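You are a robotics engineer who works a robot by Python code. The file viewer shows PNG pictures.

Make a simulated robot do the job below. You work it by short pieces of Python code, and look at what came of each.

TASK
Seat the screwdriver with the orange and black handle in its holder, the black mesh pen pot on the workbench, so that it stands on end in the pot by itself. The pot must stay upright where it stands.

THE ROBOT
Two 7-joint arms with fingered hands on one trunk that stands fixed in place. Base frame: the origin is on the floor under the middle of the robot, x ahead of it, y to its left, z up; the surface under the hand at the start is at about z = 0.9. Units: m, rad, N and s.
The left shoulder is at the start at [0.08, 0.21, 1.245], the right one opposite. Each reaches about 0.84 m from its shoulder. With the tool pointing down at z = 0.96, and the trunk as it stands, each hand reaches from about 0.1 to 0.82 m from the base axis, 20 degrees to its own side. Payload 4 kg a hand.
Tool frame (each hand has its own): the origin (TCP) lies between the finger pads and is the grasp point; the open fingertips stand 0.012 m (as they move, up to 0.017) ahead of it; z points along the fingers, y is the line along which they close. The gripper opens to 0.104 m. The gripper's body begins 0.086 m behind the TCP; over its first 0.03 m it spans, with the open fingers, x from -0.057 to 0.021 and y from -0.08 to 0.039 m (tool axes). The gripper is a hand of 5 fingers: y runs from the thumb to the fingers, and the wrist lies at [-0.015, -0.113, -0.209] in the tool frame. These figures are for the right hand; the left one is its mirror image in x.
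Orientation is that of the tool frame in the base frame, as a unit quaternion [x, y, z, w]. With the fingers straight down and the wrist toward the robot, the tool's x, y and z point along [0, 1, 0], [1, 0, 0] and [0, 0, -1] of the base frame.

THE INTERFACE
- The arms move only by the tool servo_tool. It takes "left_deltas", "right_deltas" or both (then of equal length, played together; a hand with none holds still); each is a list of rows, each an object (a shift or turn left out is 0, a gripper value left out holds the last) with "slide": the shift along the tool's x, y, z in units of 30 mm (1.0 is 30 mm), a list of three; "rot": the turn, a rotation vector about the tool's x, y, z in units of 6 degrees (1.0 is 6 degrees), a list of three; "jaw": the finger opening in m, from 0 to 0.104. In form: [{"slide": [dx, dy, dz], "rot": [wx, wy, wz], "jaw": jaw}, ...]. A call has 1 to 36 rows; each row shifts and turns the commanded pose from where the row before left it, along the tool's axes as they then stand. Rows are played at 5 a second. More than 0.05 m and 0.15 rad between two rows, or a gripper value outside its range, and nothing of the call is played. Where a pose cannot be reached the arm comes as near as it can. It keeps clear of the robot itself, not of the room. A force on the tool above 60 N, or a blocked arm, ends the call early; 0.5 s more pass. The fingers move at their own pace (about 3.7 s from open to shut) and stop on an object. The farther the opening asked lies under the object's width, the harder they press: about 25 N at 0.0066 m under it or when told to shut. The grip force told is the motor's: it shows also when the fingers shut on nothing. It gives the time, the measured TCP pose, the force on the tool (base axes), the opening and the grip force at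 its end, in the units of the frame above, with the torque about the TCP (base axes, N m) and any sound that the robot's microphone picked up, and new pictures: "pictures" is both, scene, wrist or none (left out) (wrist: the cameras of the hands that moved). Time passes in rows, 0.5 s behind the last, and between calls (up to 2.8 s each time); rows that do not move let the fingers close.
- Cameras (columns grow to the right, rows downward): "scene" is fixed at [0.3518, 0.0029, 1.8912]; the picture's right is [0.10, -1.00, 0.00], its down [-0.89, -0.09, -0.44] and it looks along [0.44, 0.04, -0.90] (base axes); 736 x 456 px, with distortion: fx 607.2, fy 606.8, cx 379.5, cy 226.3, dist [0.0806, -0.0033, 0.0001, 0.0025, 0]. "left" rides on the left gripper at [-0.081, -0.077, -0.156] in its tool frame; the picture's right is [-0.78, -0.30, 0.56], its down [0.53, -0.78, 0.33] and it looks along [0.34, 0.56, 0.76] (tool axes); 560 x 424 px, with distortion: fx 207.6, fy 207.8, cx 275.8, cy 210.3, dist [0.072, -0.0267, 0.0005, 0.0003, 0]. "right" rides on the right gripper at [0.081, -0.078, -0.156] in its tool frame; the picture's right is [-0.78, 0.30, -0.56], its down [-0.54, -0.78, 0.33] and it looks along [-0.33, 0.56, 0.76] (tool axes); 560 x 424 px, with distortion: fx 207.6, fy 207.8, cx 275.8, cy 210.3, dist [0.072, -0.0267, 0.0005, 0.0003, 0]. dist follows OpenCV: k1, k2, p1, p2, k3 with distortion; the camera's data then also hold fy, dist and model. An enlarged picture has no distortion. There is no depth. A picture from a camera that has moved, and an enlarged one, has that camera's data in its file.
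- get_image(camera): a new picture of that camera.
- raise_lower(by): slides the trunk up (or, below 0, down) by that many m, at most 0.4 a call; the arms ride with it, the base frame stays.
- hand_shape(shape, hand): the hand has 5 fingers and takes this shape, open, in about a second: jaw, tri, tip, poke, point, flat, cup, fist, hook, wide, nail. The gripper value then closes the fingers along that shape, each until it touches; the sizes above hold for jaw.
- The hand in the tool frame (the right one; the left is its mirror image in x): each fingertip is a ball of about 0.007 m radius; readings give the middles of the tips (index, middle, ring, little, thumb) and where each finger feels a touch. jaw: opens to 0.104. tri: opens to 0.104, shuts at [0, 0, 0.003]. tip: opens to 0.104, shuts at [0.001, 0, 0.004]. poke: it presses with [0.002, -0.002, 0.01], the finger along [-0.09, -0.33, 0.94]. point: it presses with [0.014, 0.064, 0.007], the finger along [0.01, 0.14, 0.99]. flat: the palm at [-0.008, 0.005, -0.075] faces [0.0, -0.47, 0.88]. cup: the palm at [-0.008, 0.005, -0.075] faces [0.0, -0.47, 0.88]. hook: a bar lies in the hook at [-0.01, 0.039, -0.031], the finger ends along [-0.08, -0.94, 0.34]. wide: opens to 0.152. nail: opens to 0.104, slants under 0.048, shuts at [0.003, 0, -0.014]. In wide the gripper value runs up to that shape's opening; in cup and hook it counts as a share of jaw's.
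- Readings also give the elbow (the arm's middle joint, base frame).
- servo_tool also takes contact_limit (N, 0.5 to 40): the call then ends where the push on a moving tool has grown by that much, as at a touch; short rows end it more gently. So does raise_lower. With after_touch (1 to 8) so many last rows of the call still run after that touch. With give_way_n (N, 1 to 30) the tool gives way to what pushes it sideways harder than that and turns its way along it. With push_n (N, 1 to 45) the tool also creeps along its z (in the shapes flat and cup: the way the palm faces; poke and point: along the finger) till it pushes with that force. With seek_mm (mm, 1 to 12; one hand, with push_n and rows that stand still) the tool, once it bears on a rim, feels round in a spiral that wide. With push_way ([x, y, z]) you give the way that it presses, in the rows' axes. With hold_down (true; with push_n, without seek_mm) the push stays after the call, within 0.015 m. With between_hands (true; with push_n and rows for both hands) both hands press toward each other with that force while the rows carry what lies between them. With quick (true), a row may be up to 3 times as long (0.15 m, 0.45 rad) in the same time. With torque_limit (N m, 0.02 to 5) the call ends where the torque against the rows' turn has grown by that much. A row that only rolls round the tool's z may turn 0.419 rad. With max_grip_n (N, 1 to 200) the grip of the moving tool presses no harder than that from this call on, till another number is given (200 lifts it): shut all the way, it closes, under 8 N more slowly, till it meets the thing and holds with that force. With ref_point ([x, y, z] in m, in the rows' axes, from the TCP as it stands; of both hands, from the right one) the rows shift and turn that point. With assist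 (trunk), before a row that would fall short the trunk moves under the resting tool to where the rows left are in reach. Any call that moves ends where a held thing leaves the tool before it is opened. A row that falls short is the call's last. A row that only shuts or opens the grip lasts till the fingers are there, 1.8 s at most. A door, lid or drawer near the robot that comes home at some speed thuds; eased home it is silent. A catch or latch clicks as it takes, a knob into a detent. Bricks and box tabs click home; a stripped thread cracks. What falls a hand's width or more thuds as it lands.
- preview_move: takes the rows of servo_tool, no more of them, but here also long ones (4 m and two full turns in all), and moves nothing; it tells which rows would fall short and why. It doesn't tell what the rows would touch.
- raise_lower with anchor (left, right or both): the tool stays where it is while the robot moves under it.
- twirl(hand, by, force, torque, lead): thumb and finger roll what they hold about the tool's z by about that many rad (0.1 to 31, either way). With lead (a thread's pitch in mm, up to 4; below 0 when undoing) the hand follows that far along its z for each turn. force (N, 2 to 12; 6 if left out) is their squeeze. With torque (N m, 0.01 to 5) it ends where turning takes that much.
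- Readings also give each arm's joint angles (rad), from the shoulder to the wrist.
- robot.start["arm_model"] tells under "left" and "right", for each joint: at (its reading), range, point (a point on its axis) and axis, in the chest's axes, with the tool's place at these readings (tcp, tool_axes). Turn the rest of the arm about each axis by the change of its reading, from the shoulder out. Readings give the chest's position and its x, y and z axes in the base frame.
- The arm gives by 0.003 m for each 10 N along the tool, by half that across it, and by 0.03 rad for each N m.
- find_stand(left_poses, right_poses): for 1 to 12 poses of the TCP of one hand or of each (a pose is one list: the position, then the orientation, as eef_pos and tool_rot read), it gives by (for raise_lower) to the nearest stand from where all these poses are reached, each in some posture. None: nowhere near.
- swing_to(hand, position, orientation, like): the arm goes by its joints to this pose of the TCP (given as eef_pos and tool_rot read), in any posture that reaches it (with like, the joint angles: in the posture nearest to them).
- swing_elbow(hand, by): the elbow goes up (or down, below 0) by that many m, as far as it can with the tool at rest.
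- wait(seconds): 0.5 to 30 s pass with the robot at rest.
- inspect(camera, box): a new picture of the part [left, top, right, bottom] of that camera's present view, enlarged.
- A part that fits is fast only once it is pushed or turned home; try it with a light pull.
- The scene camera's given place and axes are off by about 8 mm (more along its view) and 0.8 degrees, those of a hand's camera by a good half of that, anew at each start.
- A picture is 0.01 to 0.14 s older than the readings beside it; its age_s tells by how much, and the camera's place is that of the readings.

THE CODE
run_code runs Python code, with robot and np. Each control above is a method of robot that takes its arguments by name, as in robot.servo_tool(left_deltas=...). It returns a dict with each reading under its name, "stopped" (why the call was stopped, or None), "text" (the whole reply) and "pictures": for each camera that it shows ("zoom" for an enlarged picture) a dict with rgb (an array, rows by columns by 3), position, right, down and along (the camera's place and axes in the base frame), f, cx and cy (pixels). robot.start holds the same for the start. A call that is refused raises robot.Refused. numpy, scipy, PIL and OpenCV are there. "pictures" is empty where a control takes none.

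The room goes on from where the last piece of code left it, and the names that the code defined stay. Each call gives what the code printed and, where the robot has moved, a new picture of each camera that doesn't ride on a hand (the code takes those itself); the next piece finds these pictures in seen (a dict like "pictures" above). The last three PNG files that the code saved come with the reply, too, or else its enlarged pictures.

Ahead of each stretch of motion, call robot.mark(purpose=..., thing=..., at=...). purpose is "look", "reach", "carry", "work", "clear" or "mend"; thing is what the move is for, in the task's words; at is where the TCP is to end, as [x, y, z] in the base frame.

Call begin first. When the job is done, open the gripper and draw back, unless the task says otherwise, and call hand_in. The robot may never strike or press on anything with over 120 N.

Request:
begin()

```text
The code runs in /workdir/runs/start0.
t: 0.0
left_eef_pos: [0.4673, 0.2527, 1.2926]
left_tool_rot: [0.707, 0.707, -0.001, -0.001]
left_contact_force: [0.1, -1.0, 0.3]
left_torque: [-0.02, 0.0, -0.02]
left_gripper_width: 0.1033
left_grip_force: 0.1
left_shape: jaw
left_fingertips: [[-0.0063, 0.0581, 0.0034], [0.0108, 0.0598, 0.0045], [0.0279, 0.0608, -0.0002], [0.0434, 0.0569, -0.019], [-0.0003, -0.0589, 0.0025]]
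left_joint angles: [0.853, 1.721, -0.641, 1.648, 1.302, -2.014, 0.639]
left_elbow: [0.2673, 0.4439, 1.2732]
right_eef_pos: [0.5199, -0.2342, 1.2528]
right_tool_rot: [0.707, 0.707, 0.0, -0.001]
right_contact_force: [0.1, 0.6, -0.1]
right_torque: [0.0, -0.02, -0.03]
right_gripper_width: 0.1034
right_grip_force: 0.2
right_shape: jaw
right_fingertips: [[0.0059, 0.0581, 0.0029], [-0.0111, 0.0589, 0.0047], [-0.0284, 0.0592, 0.0], [-0.0425, 0.0569, -0.0193], [-0.0009, -0.0594, 0.0017]]
right_joint angles: [0.651, 1.546, -0.628, 1.59, 0.995, -2.016, 0.543]
right_elbow: [0.3114, -0.3994, 1.2214]
trunk travel left (down, up): [-0.62, 0.22]
chest position: [0.0036, -0.0001, 1.2442]
chest axes: [[1.0, 0.0004, -0.0028], [-0.0004, 1.0, -0.0001], [0.0028, 0.0001, 1.0]]
at 0 s; pictures: scene
```

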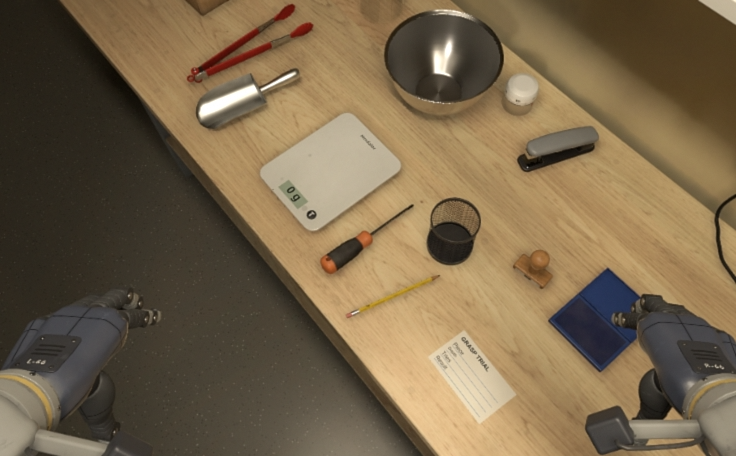

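```python
print(robot.start.keys())
print(robot.start['arm_model'])
p=robot.start['pictures']['scene']
print({k:v for k,v in p.items() if k!='rgb'})
from PIL import Image
z1=robot.inspect(camera='scene',box=[300,170,500,300])
print(z1['text'])
z2=robot.inspect(camera='scene',box=[310,190,425,285])
z3=robot.inspect(camera='scene',box=[405,185,505,275])
for z in (z1,z2,z3): print({k:v for k,v in z['pictures']['zoom'].items() if k!='rgb'}, z['pictures']['zoom']['rgb'].shape)
```

```text
dict_keys(['stopped', 'text', 't', 'left_eef_pos', 'left_tool_rot', 'left_contact_force', 'left_torque', 'left_gripper_width', 'left_grip_force', 'left_shape', 'left_fingertips', 'left_joint angles', 'left_elbow', 'right_eef_pos', 'right_tool_rot', 'right_contact_force', 'right_torque', 'right_gripper_width', 'right_grip_force', 'right_shape', 'right_fingertips', 'right_joint angles', 'right_elbow', 'trunk travel left (down, up)', 'chest position', 'chest axes', 'pictures', 'arm_model'])
{'left': {'at': [0.85399, 1.72055, -0.64054, 1.64829, 1.30114, -2.01428, 0.63862], 'range': [[-1.8675, 1.8675], [-1.15192, 2.16421], [-2.56563, 2.56563], [0.03491, 2.56563], [-2.86234, 2.86234], [-2.00713, 2.00713], [-3.00197, 3.00197]], 'point': [[0.0763, 0.2098, 0.0703], [0.0765, 0.2099, 0.0003], [0.135, 0.2769, 0.0139], [0.2639, 0.4431, 0.0298], [0.2809, 0.3773, 0.1004], [0.3459, 0.2673, 0.2595], [0.3882, 0.2674, 0.2037]], 'axis': [[-0.0028, -0.0001, 1.0], [0.7539, -0.657, 0.002], [-0.6492, -0.7454, -0.1511], [0.6647, -0.4595, -0.5891], [-0.3183, 0.5391, -0.7797], [-0.4744, -0.8027, -0.3613], [-0.6047, -0.0011, 0.7964]], 'slides': [False, False, False, False, False, False, False], 'tcp': [0.4601, 0.2526, 0.0507], 'tool_axes': [[-0.0004, 1.0, 0.0011], [1.0, 0.0004, 0.0037], [0.0037, 0.0011, -1.0]]}, 'right':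 {'at': [0.65136, 1.54584, -0.62762, 1.58912, 0.99519, -2.01516, 0.54192], 'range': [[-1.8675, 1.8675], [-1.15192, 2.16421], [-2.56563, 2.56563], [0.03491, 2.56563], [-2.86234, 2.86234], [-2.00713, 2.00713], [-3.00197, 3.00197]], 'point': [[0.0763, -0.2102, 0.0703], [0.0765, -0.2101, 0.0003], [0.1481, -0.2647, -0.0018], [0.3077, -0.4011, -0.0228], [0.3257, -0.3444, 0.0552], [0.3982, -0.2494, 0.2206], [0.4405, -0.2494, 0.1649]], 'axis': [[0.0028, 0.0001, -1.0], [-0.6062, -0.7953, -0.0018], [0.7951, -0.6061, -0.0228], [-0.4807, -0.6527, 0.5856], [0.3551, 0.4657, 0.8106], [0.4108, -0.8566, 0.3121], [0.6055, 0.0004, -0.7958]], 'slides': [False, False, False, False, False, False, False], 'tcp': [0.5126, -0.2343, 0.0119], 'tool_axes': [[-0.0003, 1.0, 0.0003], [1.0, 0.0003, 0.0046], [0.0046, 0.0003, -1.0]]}}
{'position': array([0.3518, 0.0029, 1.8912]), 'right': array([ 0.0962, -0.9954,  0.    ]), 'down': array([-0.8941, -0.0864, -0.4394]), 'along': array([ 0.4374,  0.0423, -0.8983]), 'f': 607.2, 'cx': 379.5, 'cy': 226.3, 'fy': 606.8, 'dist': array([ 0.0806, -0.0033,  0.0001,  0.0025,  0.    ]), 'model': 'radial', 'age_s': 0.065}
3.50 times; it has an f, cx and cy of its own
{'position': array([0.3518, 0.0029, 1.8912]), 'right': array([ 0.0962, -0.9954,  0.    ]), 'down': array([-0.8941, -0.0864, -0.4394]), 'along': array([ 0.4374,  0.0423, -0.8983]), 'f': 2124.2, 'cx': 297.1, 'cy': 196.7, 'age_s': 0.065} (454, 736, 3)
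{'position': array([0.3518, 0.0029, 1.8912]), 'right': array([ 0.0962, -0.9954,  0.    ]), 'down': array([-0.8941, -0.0864, -0.4394]), 'along': array([ 0.4374,  0.0423, -0.8983]), 'f': 2903.9, 'cx': 425.3, 'cy': 173.7, 'age_s': 0.065} (454, 736, 3)
{'position': array([0.3518, 0.0029, 1.8912]), 'right': array([ 0.0962, -0.9954,  0.    ]), 'down': array([-0.8941, -0.0864, -0.4394]), 'along': array([ 0.4374,  0.0423, -0.8983]), 'f': 3065.8, 'cx': -11.7, 'cy': 208.3, 'age_s': 0.065} (454, 736, 3)
at 0 s; pictures: 002_zoom.png, 003_zoom.png, 004_zoom.png
```

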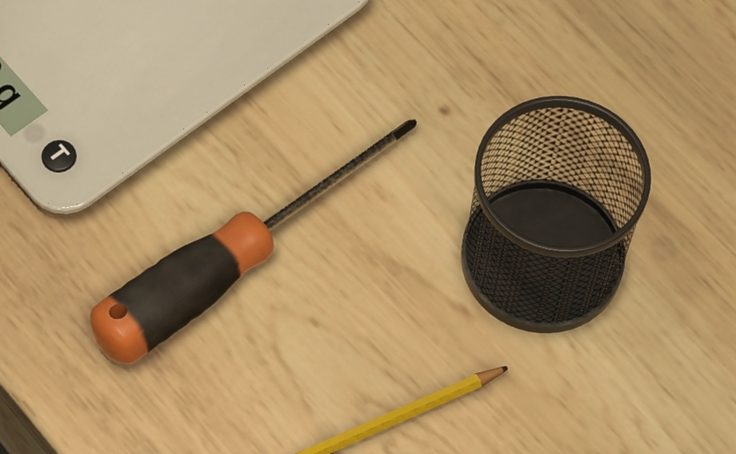

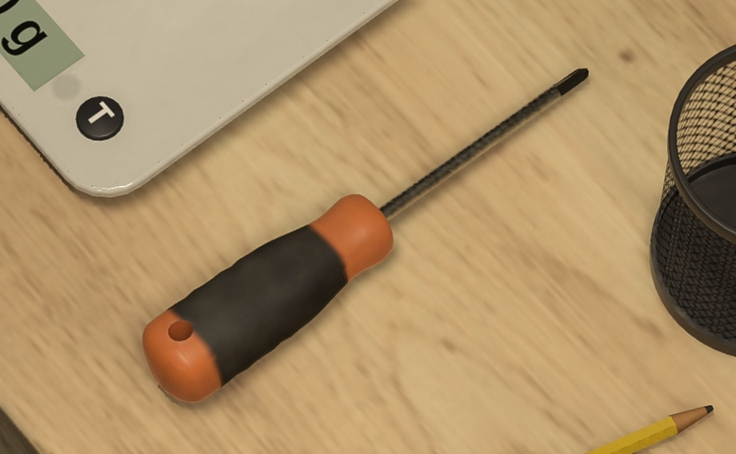

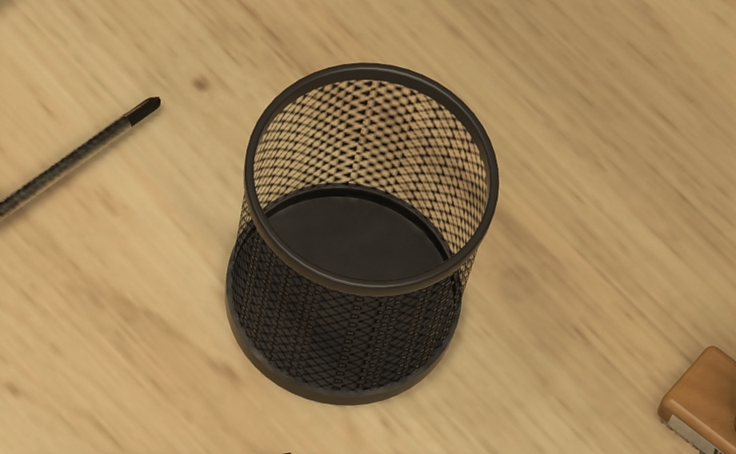

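```python
import cv2
from scipy.spatial.transform import Rotation as R
def ray(p,u,v):
    if 'dist' in p and p.get('dist') is not None:
        K=np.array([[p['f'],0,p['cx']],[0,p.get('fy',p['f']),p['cy']],[0,0,1]])
        x,y=cv2.undistortPoints(np.array([[[u,v]]],float),K,np.array(p['dist']))[0,0]
    else:
        x,y=(u-p['cx'])/p['f'],(v-p['cy'])/p['f']
    d=np.array(p['right'])*x+np.array(p['down'])*y+np.array(p['along'])
    return np.array(p['position']),d/np.linalg.norm(d)
def onz(p,u,v,z):
    o,d=ray(p,u,v); return o+d*(z-o[2])/d[2]
def proj(p,P):
    P=np.atleast_2d(P)-p['position']
    c=np.stack([P@p['right'],P@p['down'],P@p['along']],1)
    K=np.array([[p['f'],0,p['cx']],[0,p.get('fy',p['f']),p['cy']],[0,0,1]])
    return cv2.projectPoints(c,np.zeros(3),np.zeros(3),K,np.array(p.get('dist',np.zeros(5)),float))[0][:,0]
Z1,Z2,Z3=[z['pictures']['zoom'] for z in (z1,z2,z3)]
S0=p
print('butt',onz(Z2,160,378,0.917),'neck',onz(Z2,384,213,0.915),'tip',onz(Z2,588,71,0.905))
print('w',onz(Z2,236,262,0.917),onz(Z2,293,335,0.917))
for h in (0.98,0.99,1.0,1.01):
    print(h,[onz(Z3,*q,h).round(4) for q in [(245,178),(498,185),(372,63),(372,297)]])
print([onz(Z3,*q,0.905).round(4) for q in [(225,290),(463,297),(345,404)]])
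for c in ('left','right'):
    r=robot.get_image(camera=c); im=r['pictures'][c]
    Image.fromarray(im['rgb']).resize((1120,848)).save(c+'.png')
    globals()['W0'+c]=im
    print({k:v for k,v in im.items() if k!='rgb'})
```

```text
butt [0.73521322 0.13621741 0.917     ] neck [0.80946488 0.06258691 0.915     ] tip [ 0.88180129 -0.0087351   0.905     ]
w [0.78345163 0.11463392 0.917     ] [0.75654715 0.09037428 0.917     ]
0.98 [array([ 0.8149, -0.0381,  0.98  ]), array([ 0.8203, -0.1219,  0.98  ]), array([ 0.8625, -0.0783,  0.98  ]), array([ 0.7755, -0.0819,  0.98  ])]
0.99 [array([ 0.8098, -0.0376,  0.99  ]), array([ 0.8152, -0.1205,  0.99  ]), array([ 0.8569, -0.0774,  0.99  ]), array([ 0.7708, -0.081 ,  0.99  ])]
1.0 [array([ 0.8047, -0.0372,  1.    ]), array([ 0.8101, -0.1191,  1.    ]), array([ 0.8513, -0.0765,  1.    ]), array([ 0.7662, -0.08  ,  1.    ])]
1.01 [array([ 0.7996, -0.0367,  1.01  ]), array([ 0.8049, -0.1177,  1.01  ]), array([ 0.8457, -0.0756,  1.01  ]), array([ 0.7615, -0.0791,  1.01  ])]
[array([ 0.808, -0.037,  0.905]), array([ 0.8134, -0.1209,  0.905 ]), array([ 0.7686, -0.0812,  0.905 ])]
{'position': array([0.3904, 0.1711, 1.448 ]), 'right': array([-0.2955, -0.7776, -0.5551]), 'down': array([-0.7785,  0.5327, -0.3318]), 'along': array([ 0.5538,  0.334 , -0.7627]), 'f': 207.6, 'cx': 275.8, 'cy': 210.3, 'fy': 207.8, 'dist': array([ 0.072 , -0.0267,  0.0005,  0.0003,  0.    ]), 'model': 'radial', 'age_s': 0.037}
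{'position': array([ 0.4426, -0.1537,  1.4096]), 'right': array([ 0.2964, -0.7767,  0.5558]), 'down': array([-0.7773, -0.5343, -0.332 ]), 'along': array([ 0.5548, -0.3337, -0.7621]), 'f': 207.6, 'cx': 275.8, 'cy': 210.3, 'fy': 207.8, 'dist': array([ 0.072 , -0.0267,  0.0005,  0.0003,  0.    ]), 'model': 'radial', 'age_s': 0.037}
at 0 s; pictures: left.png, right.png
```

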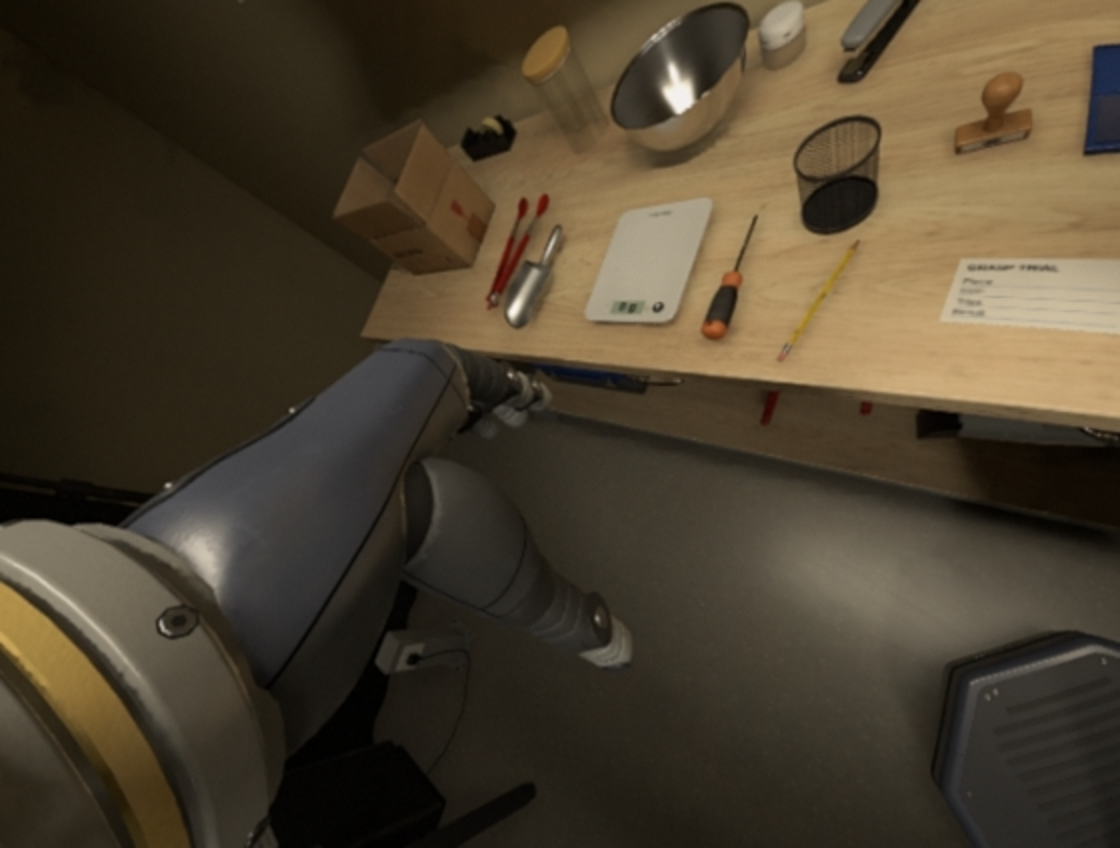

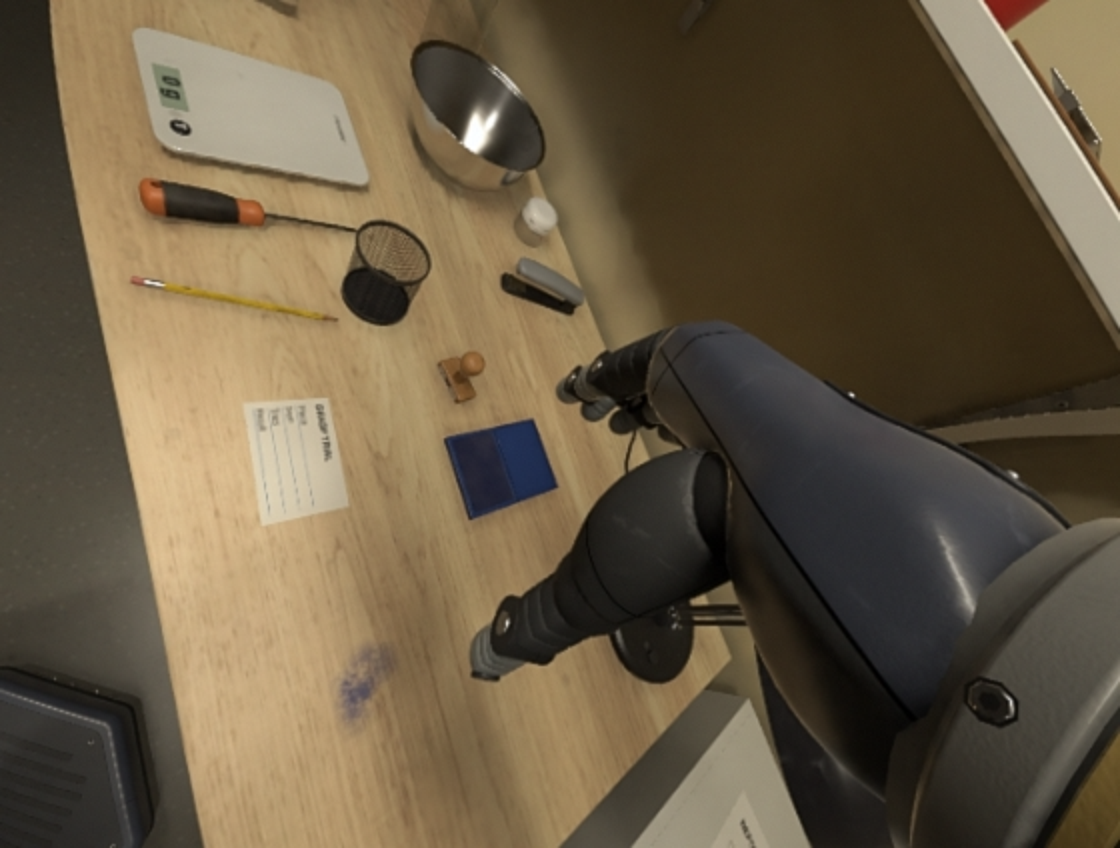

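```python
ZL=robot.inspect(camera='left',box=[300,45,500,195])['pictures']['zoom']
ZR=robot.inspect(camera='right',box=[55,50,235,180])['pictures']['zoom']
ZR2=robot.inspect(camera='right',box=[150,100,240,170])['pictures']['zoom']
for n,z in (('a',ZL),('b',ZR),('c',ZR2)):
    print({k:v for k,v in z.items() if k!='rgb'}, z['rgb'].shape)
    h,w=z['rgb'].shape[:2]
    Image.fromarray(z['rgb']).resize((w*2,h*2),Image.BICUBIC).save(n+'.png')
```

```text
{'position': array([0.3904, 0.1711, 1.448 ]), 'right': array([-0.2955, -0.7776, -0.5551]), 'down': array([-0.7785,  0.5327, -0.3318]), 'along': array([ 0.5538,  0.334 , -0.7627]), 'f': 600.4, 'cx': -63.7, 'cy': 462.3, 'age_s': 0.037} (420, 560, 3)
{'position': array([ 0.4426, -0.1537,  1.4096]), 'right': array([ 0.2964, -0.7767,  0.5558]), 'down': array([-0.7773, -0.5343, -0.332 ]), 'along': array([ 0.5548, -0.3337, -0.7621]), 'f': 677.1, 'cx': 688.8, 'cy': 510.3, 'age_s': 0.037} (420, 560, 3)
{'position': array([ 0.4426, -0.1537,  1.4096]), 'right': array([ 0.2964, -0.7767,  0.5558]), 'down': array([-0.7773, -0.5343, -0.332 ]), 'along': array([ 0.5548, -0.3337, -0.7621]), 'f': 1266.4, 'cx': 762.3, 'cy': 659.9, 'age_s': 0.037} (420, 560, 3)
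at 0 s; pictures: a.png, b.png, c.png
```

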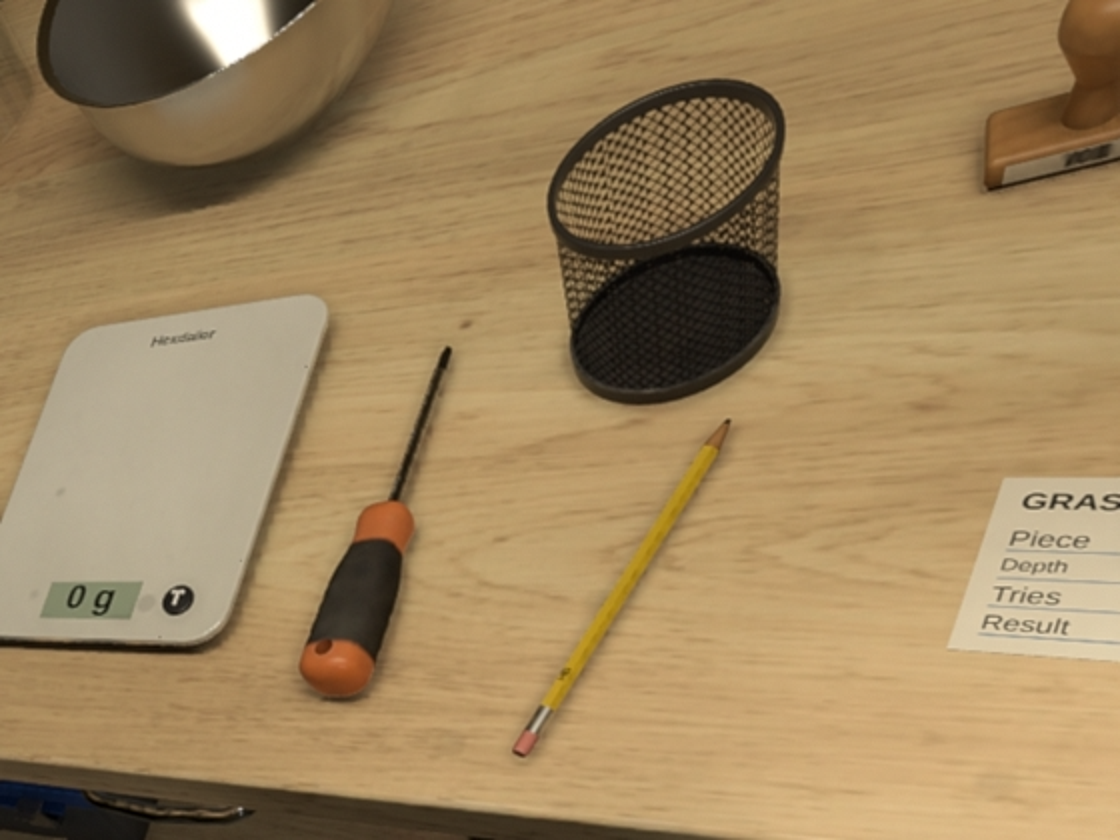

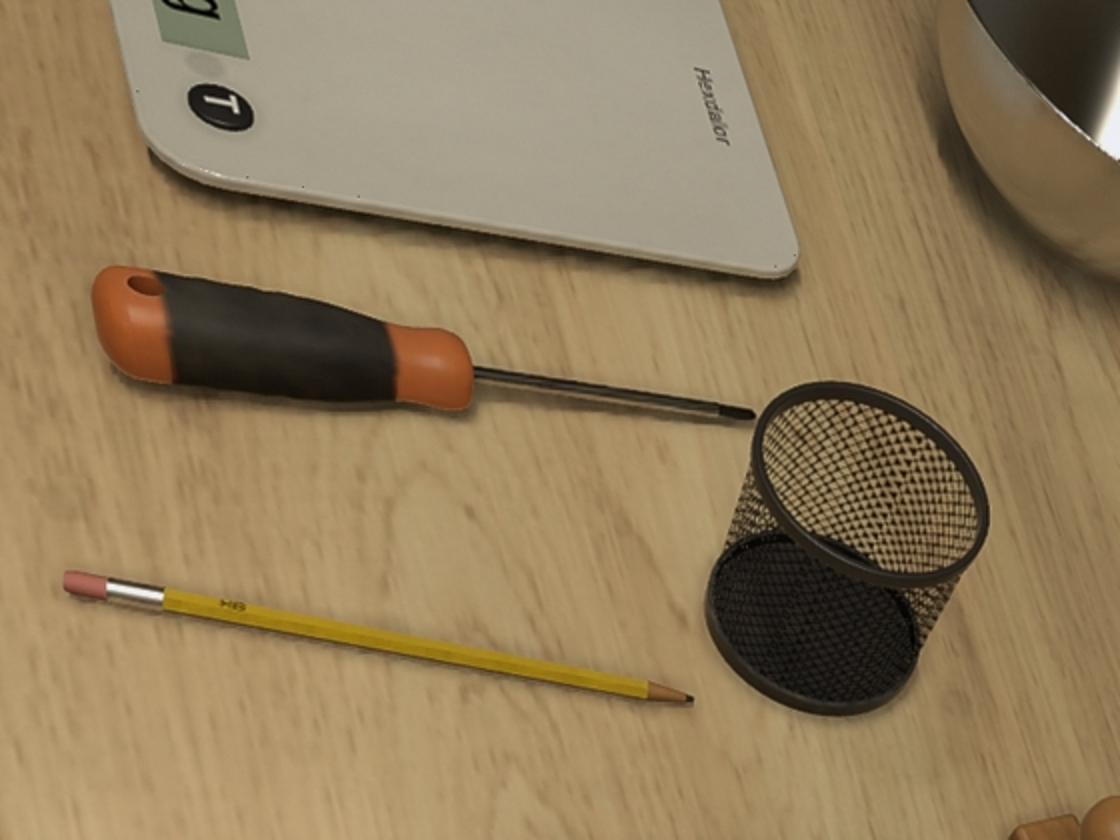

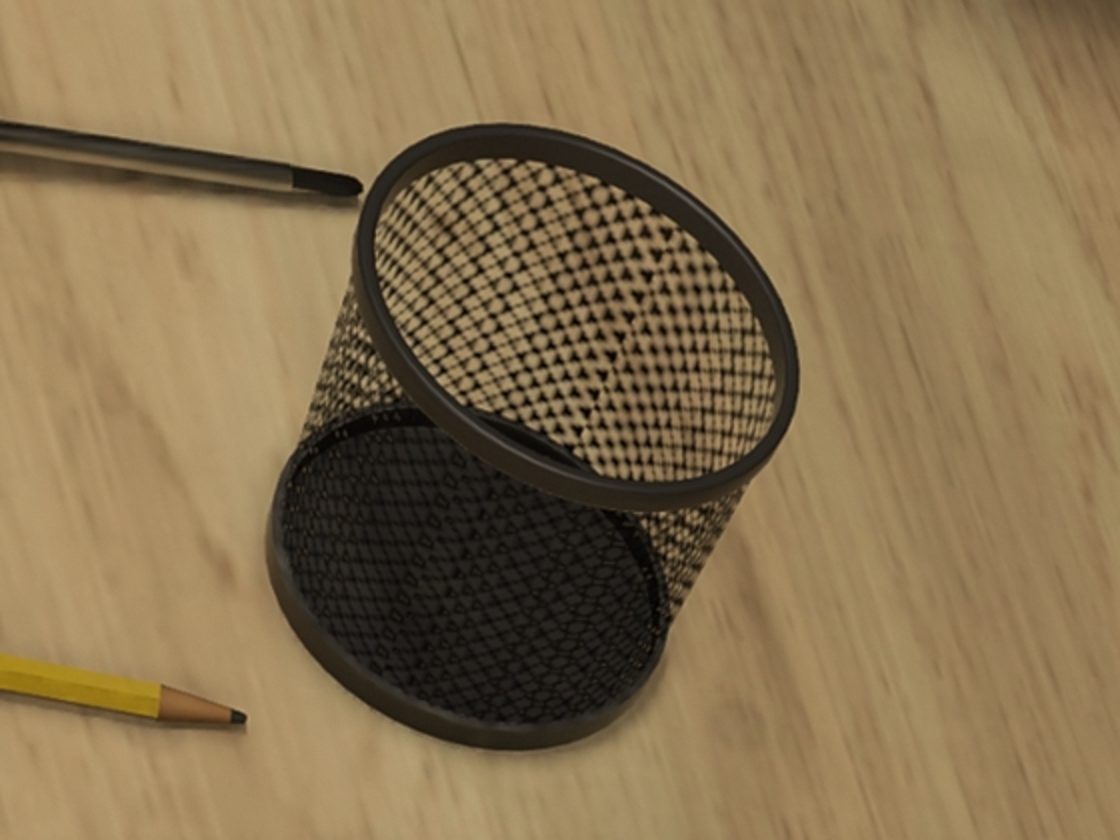

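```python
from scipy.optimize import least_squares
st=robot.start
def pose(r,h): return np.array(r[h+'_eef_pos']),R.from_quat(r[h+'_tool_rot']).as_matrix()
for z in (S0,Z1,Z2,Z3): z['cam']='scene'
for z in (W0left,ZL): z['cam']='left'
for z in (W0right,ZR,ZR2): z['cam']='right'
Z4=robot.inspect(camera='scene',box=[330,260,620,440])['pictures']['zoom'];Z4['cam']='scene'
ZR3=robot.inspect(camera='right',box=[100,150,290,290])['pictures']['zoom'];ZR3['cam']='right'
def h2(u,v): return ((u+.5)/2-.5,(v+.5)/2-.5)
def save2(z,n):
    h,w=z['rgb'].shape[:2]
    Image.fromarray(z['rgb']).resize((w*2,h*2),Image.BICUBIC).save(n+'.png')
save2(Z4,'a');save2(ZR3,'b')
obs={'tip':[(Z2,(588,71)),(ZL,h2(449,346)),(ZR,h2(756,415))],
'ptip':[(Z1,(507,368)),(ZL,h2(729,420)),(ZR,h2(694,699))],
'T':[(Z2,(100,118)),(ZL,h2(177.5,600)),(ZR,h2(221,107))],
'hole':[(Z2,(180.5,330.5)),(ZL,h2(322,648)),(ZR,h2(144,285))],
'spot':[(Z2,(627,56)),(ZL,h2(466,324))]}
def tri(ol):
    A=np.zeros((3,3));b=np.zeros(3);rs=[ray(p,*uv) for p,uv in ol]
    for o,d in rs:
        M=np.eye(3)-np.outer(d,d);A+=M;b+=M@o
    P=np.linalg.solve(A,b)
    return P,[round(float(np.linalg.norm(np.cross(P-o,d))),4) for o,d in rs]
for k,v in obs.items(): print(k,*tri(v), tri(v[1:])[0] if len(v)>2 else '')
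```

```text
tip [ 0.87081713 -0.00799112  0.9221847 ] [0.0016, 0.0029, 0.0018] [ 0.86803424 -0.00766977  0.9241719 ]
ptip [ 0.74136324 -0.06076862  0.91875362] [0.0021, 0.0022, 0.0021] [ 0.74030136 -0.05959766  0.91973481]
T [0.82659559 0.16801122 0.93690016] [0.0018, 0.0027, 0.0012] [0.82447259 0.16655625 0.93865692]
hole [0.74053539 0.12693305 0.94892247] [0.0006, 0.0019, 0.0013] [0.73981322 0.12669004 0.94946758]
spot [ 0.88687806 -0.0243465   0.90777615] [0.0017, 0.0017]
at 0 s; pictures: a.png, b.png
```

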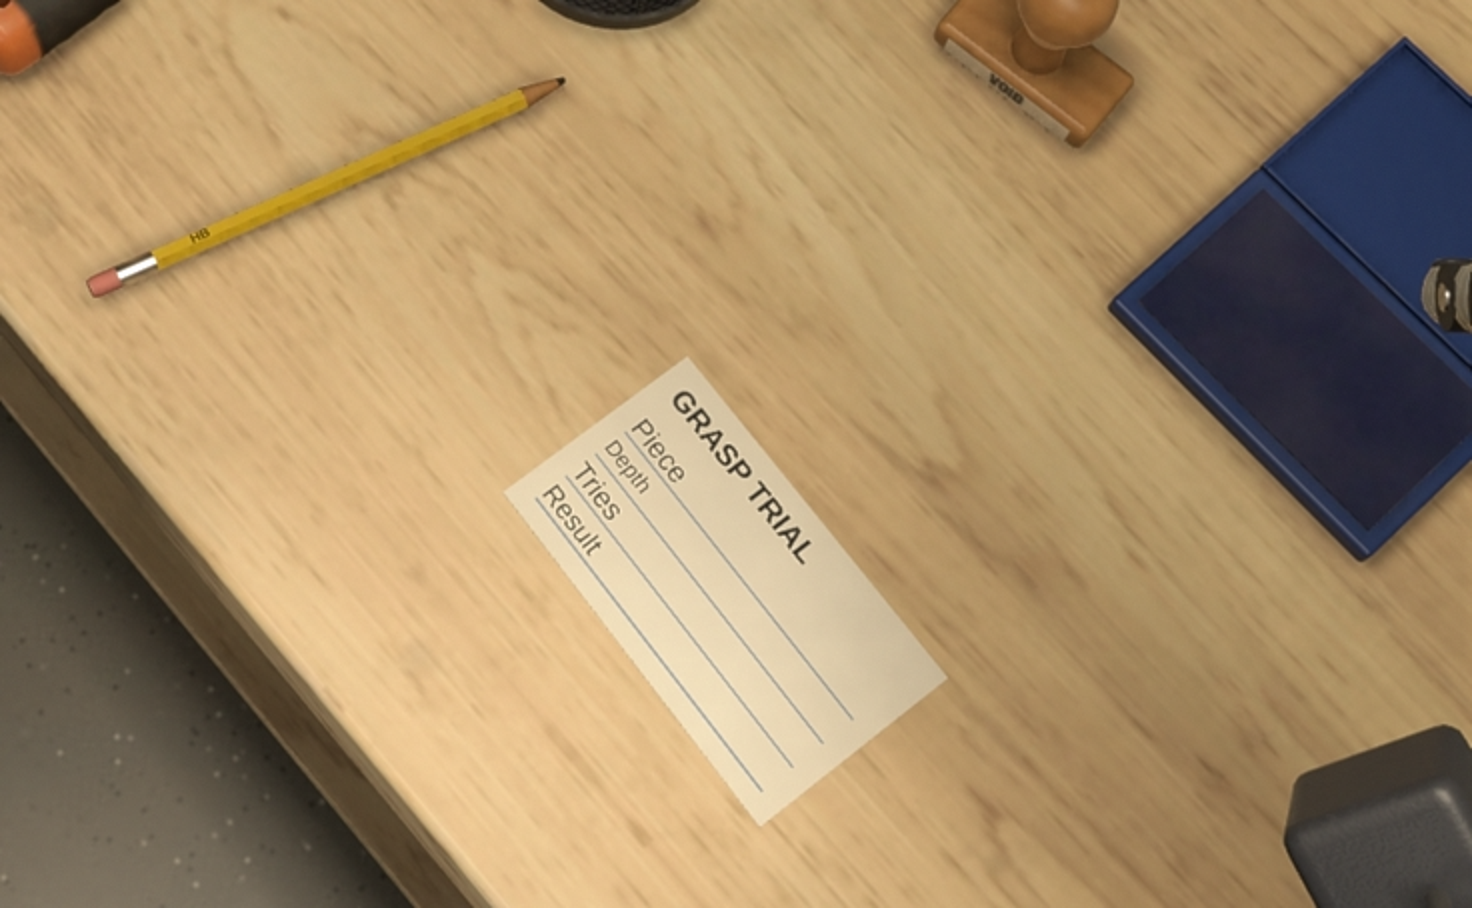

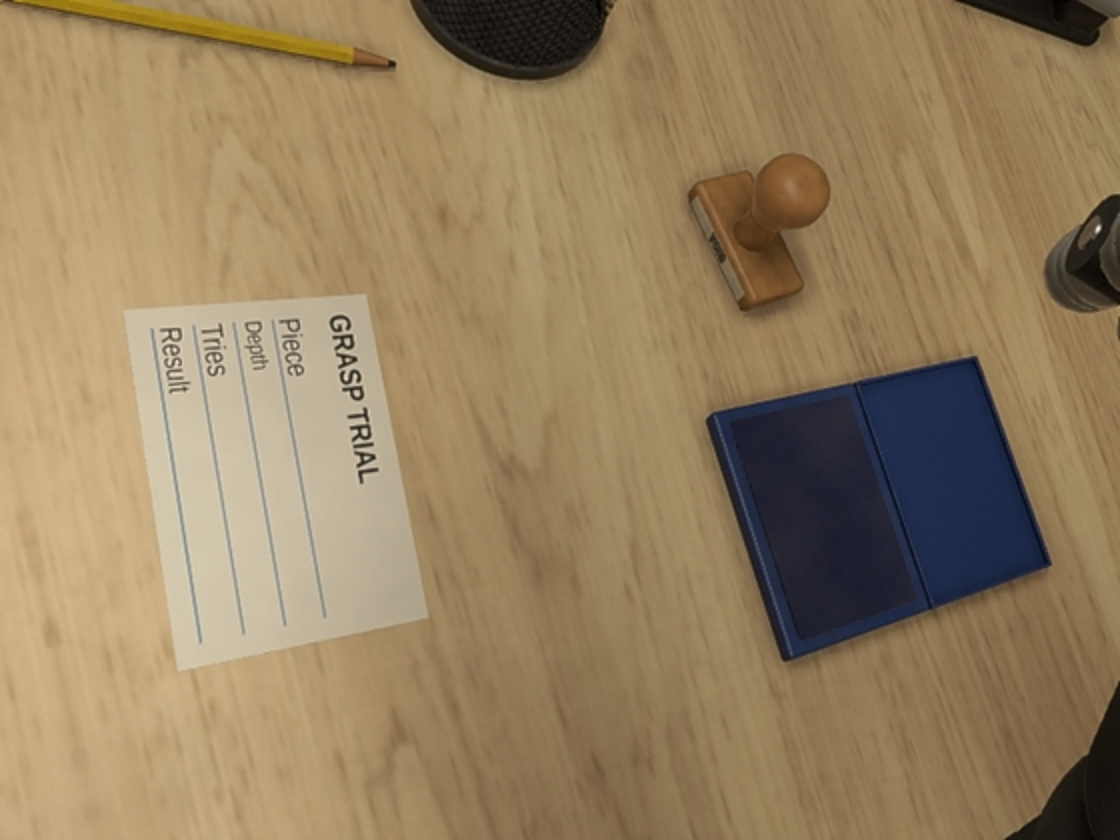

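```python
obs.update({'c1':[(Z4,h2(688,357)),(ZR3,h2(366,294)),(ZL,h2(1003,478))],
'c2':[(Z4,h2(504,491)),(ZR3,h2(123,310)),(ZL,h2(948,648))],
'c3':[(Z4,h2(760,826)),(ZR3,h2(177,670))],
'c4':[(Z4,h2(947,678)),(ZR3,h2(429,617))],
'ink':[(Z4,h2(1406,38)),(ZR3,h2(977,357))],
'fer':[(Z4,h2(137,268)),(ZR,h2(135,594)),(ZL,h2(540,720))]})
onplane={'c1':0.0003,'c2':0.0003,'c3':0.0003,'c4':0.0003,'spot':0,'ptip':0.0036,'fer':0.0036}
cams=['scene','left','right']
def corr(p,E):
    e=E[p['cam']];C=np.stack([p['right'],p['down'],p['along']],1)
    C2=C@R.from_rotvec(e[3:]).as_matrix()
    q=dict(p);q['position']=p['position']+C@e[:3];q['right'],q['down'],q['along']=C2.T
    return q
def BA(zprior=(0.9,0.02)):
    keys=list(obs)
    x0=np.concatenate([np.zeros(18),[0.91]]+[tri(obs[k])[0] for k in keys])
    def res(x):
        E={c:x[6*i:6*i+6] for i,c in enumerate(cams)};r=[]
        r+=list(E['scene']/np.array([.005,.005,.008,.008,.008,.008]))
        for c in cams[1:]: r+=list(E[c]/np.array([.003,.003,.004,.005,.005,.005]))
        r.append((x[18]-zprior[0])/zprior[1])
        for i,k in enumerate(keys):
            P=x[19+3*i:22+3*i]
            for p,uv in obs[k]:
                o,d=ray(corr(p,E),*uv);r+=list(np.cross(P-o,d)/0.0005)
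            if k in onplane: r.append((P[2]-x[18]-onplane[k])/0.0004)
        return np.array(r)
    s=least_squares(res,x0);x=s.x
    cov=np.linalg.inv(s.jac.T@s.jac);sd=np.sqrt(np.diag(cov))
    E={c:x[6*i:6*i+6] for i,c in enumerate(cams)}
    print('cost',s.cost,'z',x[18],sd[18]);print({c:E[c].round(4) for c in E})
    P={k:x[19+3*i:22+3*i] for i,k in enumerate(keys)}
    for i,k in enumerate(keys): print(k,P[k].round(4),sd[19+3*i:22+3*i].round(4))
    return E,x[18],P
E,zt,P=BA()
print(np.linalg.norm(P['c1']-P['c2']),np.linalg.norm(P['c3']-P['c2']))
c2=corr(Z2,E)
print('butt',onz(c2,160,378,zt+.017),'neck',onz(c2,381,215,zt+.014),'scale',onz(c2,130,193,zt+.018),onz(c2,398,0,zt+.018))
AM=st['arm_model']
def fk(h,q,chest=np.array(st['chest position']),CA=np.array(st['chest axes']).T):
    m=AM[h];Rm=np.eye(3);t=np.zeros(3);pts=[]
    for i in range(7):
        a=np.array(m['axis'][i]);a/=np.linalg.norm(a);p0=np.array(m['point'][i])
        pts.append(chest+CA@(Rm@p0+t))
        Ri=R.from_rotvec(a*(q[i]-m['at'][i])).as_matrix()
        t=t+Rm@(p0-Ri@p0);Rm=Rm@Ri
    return chest+CA@(Rm@np.array(m['tcp'])+t),CA@Rm@np.array(m['tool_axes']).T,pts
def ik(h,p,Rt,q0,dz=0):
    lo,hi=np.array(AM[h]['range']).T;ch=np.array(st['chest position'])+[0,0,dz]
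    q0=np.clip(q0,lo+1e-4,hi-1e-4)
    def res(q):
        a,b,_=fk(h,q,ch)
        return np.concatenate([(a-p)*1000,R.from_matrix(b@Rt.T).as_rotvec()*200,(q-q0)*0.3,((q-(lo+hi)/2)/((hi-lo)/2))**6*0.5])
    s=least_squares(res,q0,bounds=(lo,hi));return s.x,np.linalg.norm(s.fun[:3]),np.linalg.norm(s.fun[3:6])/200
up=np.array([0,0,1.]);u=np.array([.71,-.70,0]);u/=np.linalg.norm(u)
def Rg(a,b,u=u):
    yh=np.cross(up,u);yh/=np.linalg.norm(yh);uh=np.cross(yh,up)
    R0=np.stack([-uh,yh,-up],1)
    return R0@R.from_euler('x',-b,degrees=True).as_matrix()@R.from_euler('y',-a,degrees=True).as_matrix()
print(Rg(20,10).round(2))
for h in ('left','right'):
  for a in (0,15,25):
    for b in (0,10,20):
      for dz in (0,-0.1):
        q,e1,e2=ik(h,np.array([.765,.10,.93]),Rg(a,b),np.array(st[h+'_joint angles']),dz)
        print(h,a,b,dz,q.round(2),round(e1,1),round(e2,3))
```

```text
cost 7.880603197811191 z 0.9112286437011848 0.007188618061448597
{'scene': array([-0.0016,  0.0024,  0.0119,  0.0027,  0.0031,  0.0066]), 'left': array([-0.0033,  0.0002, -0.0037, -0.0009,  0.0013, -0.004 ]), 'right': array([ 0.0011,  0.0016,  0.0043, -0.0008,  0.0015, -0.001 ])}
tip [ 0.8756 -0.0101  0.9169] [0.0067 0.003  0.0075]
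ptip [ 0.7446 -0.063   0.9148] [0.0052 0.0029 0.0072]
T [0.8336 0.1678 0.9282] [0.0063 0.0034 0.0074]
hole [0.7467 0.1264 0.9402] [0.0052 0.0031 0.007 ]
spot [ 0.8862 -0.0245  0.9112] [0.0068 0.003  0.0072]
c1 [ 0.654  -0.1068  0.9114] [0.0043 0.003  0.0072]
c2 [ 0.6048 -0.0504  0.9115] [0.0038 0.0028 0.0072]
c3 [ 0.5103 -0.1324  0.9116] [0.0032 0.0031 0.0072]
c4 [ 0.5594 -0.1892  0.9115] [0.0035 0.0035 0.0072]
ink [ 0.7828 -0.3426  0.9196] [0.0062 0.0053 0.0084]
fer [0.6664 0.0723 0.915 ] [0.0044 0.0028 0.0072]
0.0748880767942172 0.12510135658685334
butt [0.73306596 0.13268543 0.92822864] neck [0.80480468 0.06126226 0.92522864] scale [0.80362019 0.15277564 0.92922864] [0.89252844 0.06321767 0.92922864]
[[-0.63  0.69  0.36]
 [ 0.7   0.7  -0.12]
 [-0.34  0.17 -0.93]]
left 0 0 0 [-0.27  1.39 -1.28  0.03  0.64 -1.07  1.3 ] 14.8 0.076
left 0 0 -0.1 [-0.28  1.55 -1.26  0.03  0.67 -1.23  1.2 ] 9.8 0.055
left 0 10 0 [-0.32  1.35 -1.38  0.03  0.53 -1.07  1.45] 9.8 0.05
left 0 10 -0.1 [-0.33  1.52 -1.36  0.03  0.57 -1.22  1.31] 3.3 0.018
left 0 20 0 [-0.37  1.31 -1.48  0.03  0.42 -1.08  1.6 ] 7.4 0.037
left 0 20 -0.1 [-0.33  1.47 -1.44  0.12  0.44 -1.25  1.46] 0.0 0.0
left 15 0 0 [-0.1   1.31 -1.21  0.32  0.56 -1.03  1.49] 0.0 0.0
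left 15 0 -0.1 [-0.04  1.45 -1.17  0.47  0.59 -1.23  1.43] 0.0 0.0
left 15 10 0 [-0.08  1.26 -1.29  0.45  0.35 -1.06  1.67] 0.0 0.0
left 15 10 -0.1 [-0.01  1.4  -1.24  0.61  0.41 -1.25  1.56] 0.0 0.0
left 15 20 0 [-0.09  1.22 -1.39  0.5   0.17 -1.09  1.84] 0.0 0.0
left 15 20 -0.1 [-0.01  1.35 -1.32  0.7   0.24 -1.27  1.69] 0.0 0.0
left 25 0 0 [ 0.06  1.2  -1.14  0.6   0.4  -0.98  1.63] 0.0 0.0
left 25 0 -0.1 [ 0.1   1.34 -1.1   0.73  0.49 -1.18  1.56] 0.0 0.0
left 25 10 0 [ 0.06  1.15 -1.22  0.68  0.18 -0.99  1.79] 0.0 0.0
left 25 10 -0.1 [ 0.11  1.29 -1.17  0.83  0.3  -1.18  1.67] 0.0 0.0
left 25 20 0 [ 0.05  1.12 -1.32  0.71 -0.01 -1.02  1.95] 0.0 0.0
left 25 20 -0.1 [ 0.12  1.26 -1.26  0.89  0.11 -1.19  1.78] 0.0 0.0
right 0 0 0 [-0.34  1.37 -0.84  0.03  1.18 -0.67 -0.6 ] 34.3 0.15
right 0 0 -0.1 [-0.34  1.53 -0.82  0.03  1.12 -0.84 -0.53] 26.5 0.133
right 0 10 0 [-0.32  1.33 -0.67  0.03  1.22 -0.58 -0.77] 21.8 0.086
right 0 10 -0.1 [-0.31  1.5  -0.66  0.03  1.12 -0.76 -0.66] 12.6 0.059
right 0 20 0 [-0.29  1.29 -0.45  0.03  1.3  -0.51 -1.06] 11.2 0.039
right 0 20 -0.1 [-0.28  1.45 -0.49  0.06  1.16 -0.68 -0.83] 0.0 0.0
right 15 0 0 [-0.4   1.37 -0.96  0.03  0.98 -0.6  -0.46] 24.5 0.099
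right 15 0 -0.1 [-0.41  1.53 -0.92  0.03  0.94 -0.78 -0.46] 16.6 0.08
right 15 10 0 [-0.39  1.33 -0.81  0.03  0.96 -0.47 -0.55] 10.0 0.035
right 15 10 -0.1 [-0.39  1.51 -0.76  0.03  0.89 -0.68 -0.51] 0.9 0.004
right 15 20 0 [-0.32  1.24 -0.74  0.17  1.   -0.35 -0.61] 0.0 0.0
right 15 20 -0.1 [-0.2   1.32 -0.88  0.45  0.85 -0.59 -0.29] 0.0 0.0
right 25 0 0 [-0.45  1.35 -1.07  0.03  0.82 -0.56 -0.32] 19.4 0.075
right 25 0 -0.1 [-0.46  1.52 -0.99  0.03  0.79 -0.75 -0.37] 11.0 0.051
right 25 10 0 [-0.44  1.32 -0.97  0.03  0.74 -0.42 -0.28] 4.6 0.015
right 25 10 -0.1 [-0.35  1.43 -0.97  0.25  0.7  -0.68 -0.23] 0.0 0.0
right 25 20 0 [-0.3   1.21 -1.09  0.29  0.52 -0.32  0.08] 0.0 0.0
right 25 20 -0.1 [-0.2   1.31 -1.07  0.55  0.56 -0.58  0.04] 0.0 0.0
at 0 s; pictures: none, as the robot has not moved
```

```python
c3=corr(Z3,E);cR=corr(ZR2,E);cL=corr(ZL,E)
for h in (0.085,0.09,0.095,0.1):
    print(h,[onz(c3,*q,zt+h).round(4)[:2] for q in [(245,178),(498,185),(372,63),(372,297)]],[onz(cR,*h2(*q),zt+h).round(4)[:2] for q in [(576,317)]],onz(cL,*h2(666.5,169),zt+h).round(4))
print([onz(c3,*q,zt+.004).round(4) for q in [(225,290),(463,297),(345,404)]],onz(cR,*h2(468,577),zt+.004),onz(cL,*h2(675.5,325),zt+.004))
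a=22
ut=Rg(a,0).T@(u*np.cos(.08)-up*np.sin(.08));print(ut)
def Rins(az,lean,leanaz,ut):
    # hand approaches along azimuth az; handle leans towards azimuth leanaz
    f=np.array([np.cos(np.radians(az)),np.sin(np.radians(az)),0])
    R0=R.align_vectors([-up,f],[ut,[0,0,1]],weights=[np.inf,1])[0].as_matrix()
    l=np.array([np.cos(np.radians(leanaz)),np.sin(np.radians(leanaz)),0])
    return R.from_rotvec(np.cross(up,l)*np.radians(lean)).as_matrix()@R0
qg,_,_=ik('left',np.array([.765,.10,.93]),Rg(a,0),np.array(st['left_joint angles']))
pot=np.array([.805,-.080,zt+.002])
for az in (-75,-60,-45,-30,-15):
  for lean,la in ((0,0),(18,180),(18,-90),(18,90)):
    Rt=Rins(az,lean,az+la,ut)
    for hh in (0.12,0):
        q,e1,e2=ik('left',pot+up*hh-Rt@ut*.16,Rt,qg)
        print(az,lean,la,hh,q.round(2),round(e1,1),round(e2,3),'elbow',fk('left',q)[2][3].round(2),'wrist',fk('left',q)[2][5].round(2))
```

```text
0.085 [array([ 0.8063, -0.038 ]), array([ 0.811 , -0.1193]), array([ 0.8523, -0.0774]), array([ 0.7677, -0.0802])] [array([ 0.8114, -0.0751])] [ 0.8114 -0.0833  0.9962]
0.09 [array([ 0.8037, -0.0377]), array([ 0.8084, -0.1186]), array([ 0.8495, -0.0769]), array([ 0.7654, -0.0797])] [array([ 0.8069, -0.0761])] [ 0.8068 -0.0805  1.0012]
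0.095 [array([ 0.8012, -0.0375]), array([ 0.8059, -0.1179]), array([ 0.8467, -0.0764]), array([ 0.763 , -0.0793])] [array([ 0.8024, -0.0771])] [ 0.8022 -0.0777  1.0062]
0.1 [array([ 0.7986, -0.0372]), array([ 0.8033, -0.1172]), array([ 0.8439, -0.076 ]), array([ 0.7607, -0.0788])] [array([ 0.7979, -0.0781])] [ 0.7975 -0.0749  1.0112]
[array([ 0.8037, -0.0373,  0.9152]), array([ 0.8084, -0.1193,  0.9152]), array([ 0.7647, -0.0802,  0.9152])] [ 0.80498724 -0.07724821  0.91522864] [ 0.80438867 -0.07892309  0.91522864]
[-8.94281877e-01  1.47876306e-18  4.47504106e-01]
-75 0 0 0.12 [-0.15  1.68  2.57  0.19 -1.31 -1.44  3.  ] 84.0 0.543 elbow [0.37 0.15 1.29] wrist [0.67 0.15 1.26]
-75 0 0 0 [-0.13  1.49  2.57  0.07 -1.35 -1.36  3.  ] 84.4 0.502 elbow [0.38 0.16 1.24] wrist [0.67 0.14 1.17]
-75 18 180 0.12 [-0.03  1.55  2.57  0.04 -1.12 -1.53  3.  ] 70.9 0.433 elbow [0.38 0.19 1.26] wrist [0.68 0.2  1.22]
-75 18 180 0 [-0.03  1.38  0.35  0.03  1.03 -1.47  3.  ] 76.8 0.442 elbow [0.37 0.19 1.17] wrist [0.67 0.19 1.14]
-75 18 -90 0.12 [-0.17  1.69  2.57  0.08 -1.51 -1.47  3.  ] 49.4 0.302 elbow [0.37 0.15 1.3 ] wrist [0.67 0.12 1.3 ]
-75 18 -90 0 [-0.19  1.49  1.17  0.03 -0.17 -1.4   3.  ] 49.1 0.275 elbow [0.37 0.14 1.21] wrist [0.67 0.11 1.2 ]
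-75 18 90 0.12 [-0.14  1.62  2.57  0.25 -1.08 -1.39  3.  ] 114.8 0.785 elbow [0.37 0.16 1.28] wrist [0.67 0.17 1.21]
-75 18 90 0 [-0.12  1.45  2.57  0.16 -1.13 -1.32  3.  ] 118.5 0.741 elbow [0.38 0.16 1.23] wrist [0.66 0.16 1.13]
-60 0 0 0.12 [-0.2   1.71  2.57  0.31 -1.22 -1.32  3.  ] 64.6 0.452 elbow [0.37 0.14 1.3 ] wrist [0.66 0.14 1.25]
-60 0 0 0 [-0.17  1.5   2.57  0.17 -1.25 -1.25  3.  ] 64.3 0.397 elbow [0.37 0.15 1.24] wrist [0.66 0.14 1.16]
-60 18 180 0.12 [-0.07  1.58  2.57  0.13 -1.07 -1.45  3.  ] 42.5 0.269 elbow [0.38 0.18 1.26] wrist [0.68 0.19 1.22]
-60 18 180 0 [-0.05  1.39  2.36  0.03 -0.91 -1.38  3.  ] 47.8 0.267 elbow [0.38 0.18 1.2 ] wrist [0.67 0.19 1.13]
-60 18 -90 0.12 [-0.26  1.76  2.57  0.28 -1.47 -1.31  3.  ] 36.2 0.245 elbow [0.36 0.13 1.32] wrist [0.66 0.1  1.29]
-60 18 -90 0 [-0.22  1.52  2.57  0.11 -1.48 -1.23  3.  ] 33.1 0.193 elbow [0.37 0.13 1.25] wrist [0.66 0.1  1.19]
-60 18 90 0.12 [-0.05  1.58 -1.68  0.03 -0.04  1.24  0.45] 88.7 0.484 elbow [0.38 0.21 1.25] wrist [0.68 0.17 1.25]
-60 18 90 0 [-0.06  1.42 -1.69  0.03 -0.05  1.19  0.31] 94.4 0.498 elbow [0.38 0.21 1.2 ] wrist [0.67 0.16 1.16]
-45 0 0 0.12 [-0.26  1.76  2.57  0.45 -1.14 -1.18  3.  ] 47.4 0.374 elbow [0.36 0.12 1.32] wrist [0.65 0.13 1.24]
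-45 0 0 0 [-0.22  1.53  2.57  0.29 -1.14 -1.12  3.  ] 45.4 0.305 elbow [0.37 0.13 1.25] wrist [0.65 0.13 1.15]
-45 18 180 0.12 [-0.14  1.65  2.57  0.29 -1.04 -1.35  3.  ] 17.1 0.121 elbow [0.37 0.16 1.28] wrist [0.67 0.18 1.22]
-45 18 180 0 [-0.07  1.37  2.57  0.03 -1.06 -1.26  3.  ] 19.0 0.102 elbow [0.38 0.18 1.2 ] wrist [0.66 0.17 1.12]
-45 18 -90 0.12 [-0.36  1.83  2.57  0.48 -1.4  -1.1   3.  ] 28.5 0.226 elbow [0.34 0.1  1.34] wrist [0.64 0.08 1.28]
-45 18 -90 0 [-0.32  1.59  2.57  0.31 -1.38 -1.04  3.  ] 23.1 0.155 elbow [0.36 0.11 1.27] wrist [0.65 0.07 1.18]
-45 18 90 0.12 [-0.05  1.57 -1.67  0.03 -0.05  1.14  0.5 ] 61.4 0.32 elbow [0.38 0.21 1.25] wrist [0.68 0.17 1.24]
-45 18 90 0 [-0.06  1.41 -1.66  0.03 -0.03  1.09  0.34] 67.5 0.338 elbow [0.38 0.21 1.2 ] wrist [0.67 0.16 1.15]
-30 0 0 0.12 [-0.16  1.65 -1.77  0.03 -0.25  1.01  0.56] 18.8 0.09 elbow [0.38 0.18 1.27] wrist [0.67 0.11 1.29]
-30 0 0 0 [-0.16  1.46 -1.73  0.03 -0.19  0.93  0.37] 20.6 0.091 elbow [0.38 0.18 1.22] wrist [0.67 0.1  1.18]
-30 18 180 0.12 [ 0.17  1.53 -1.5   0.56 -0.25  0.79  0.21] 0.0 0.0 elbow [0.37 0.28 1.23] wrist [0.64 0.15 1.23]
-30 18 180 0 [ 0.09  1.32 -1.48  0.39 -0.17  0.85 -0.07] 0.0 0.0 elbow [0.37 0.25 1.17] wrist [0.64 0.15 1.11]
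-30 18 -90 0.12 [-0.46  1.89  2.57  0.64 -1.3  -0.86  3.  ] 25.5 0.235 elbow [0.33 0.07 1.35] wrist [0.61 0.05 1.27]
-30 18 -90 0 [-0.43  1.65  2.57  0.48 -1.26 -0.81  3.  ] 19.1 0.151 elbow [0.35 0.08 1.28] wrist [0.62 0.04 1.17]
-30 18 90 0.12 [-0.06  1.58 -1.66  0.03 -0.07  1.04  0.57] 32.5 0.16 elbow [0.38 0.21 1.25] wrist [0.68 0.16 1.25]
-30 18 90 0 [-0.07  1.4  -1.63  0.03 -0.03  0.99  0.38] 38.9 0.18 elbow [0.38 0.21 1.19] wrist [0.67 0.16 1.14]
-15 0 0 0.12 [-0.19  1.67 -1.81  0.08 -0.36  0.82  0.8 ] 0.0 0.0 elbow [0.38 0.17 1.28] wrist [0.66 0.08 1.3 ]
-15 0 0 0 [-0.2   1.47 -1.75  0.06 -0.26  0.73  0.54] 0.0 0.0 elbow [0.38 0.17 1.22] wrist [0.66 0.08 1.18]
-15 18 180 0.12 [ 0.23  1.55 -1.58  0.91 -0.42  0.26  0.48] 0.0 0.0 elbow [0.37 0.3  1.24] wrist [0.59 0.1  1.23]
-15 18 180 0 [ 0.18  1.22 -1.38  0.79 -0.42  0.31  0.09] 0.0 0.0 elbow [0.35 0.28 1.14] wrist [0.59 0.1  1.11]
-15 18 -90 0.12 [-0.36  1.7  -1.95  0.03 -0.65  0.79  0.94] 2.6 0.011 elbow [0.36 0.12 1.29] wrist [ 0.63 -0.01  1.32]
-15 18 -90 0 [-0.36  1.51 -1.92  0.03 -0.56  0.63  0.77] 0.6 0.002 elbow [0.37 0.12 1.23] wrist [ 0.64 -0.01  1.2 ]
-15 18 90 0.12 [-0.08  1.58 -1.66  0.03 -0.12  0.91  0.66] 2.1 0.009 elbow [0.38 0.2  1.25] wrist [0.68 0.15 1.25]
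-15 18 90 0 [-0.09  1.38 -1.59  0.03 -0.03  0.85  0.41] 8.3 0.034 elbow [0.38 0.2  1.19] wrist [0.67 0.15 1.13]
at 0 s; pictures: none, as the robot has not moved
```

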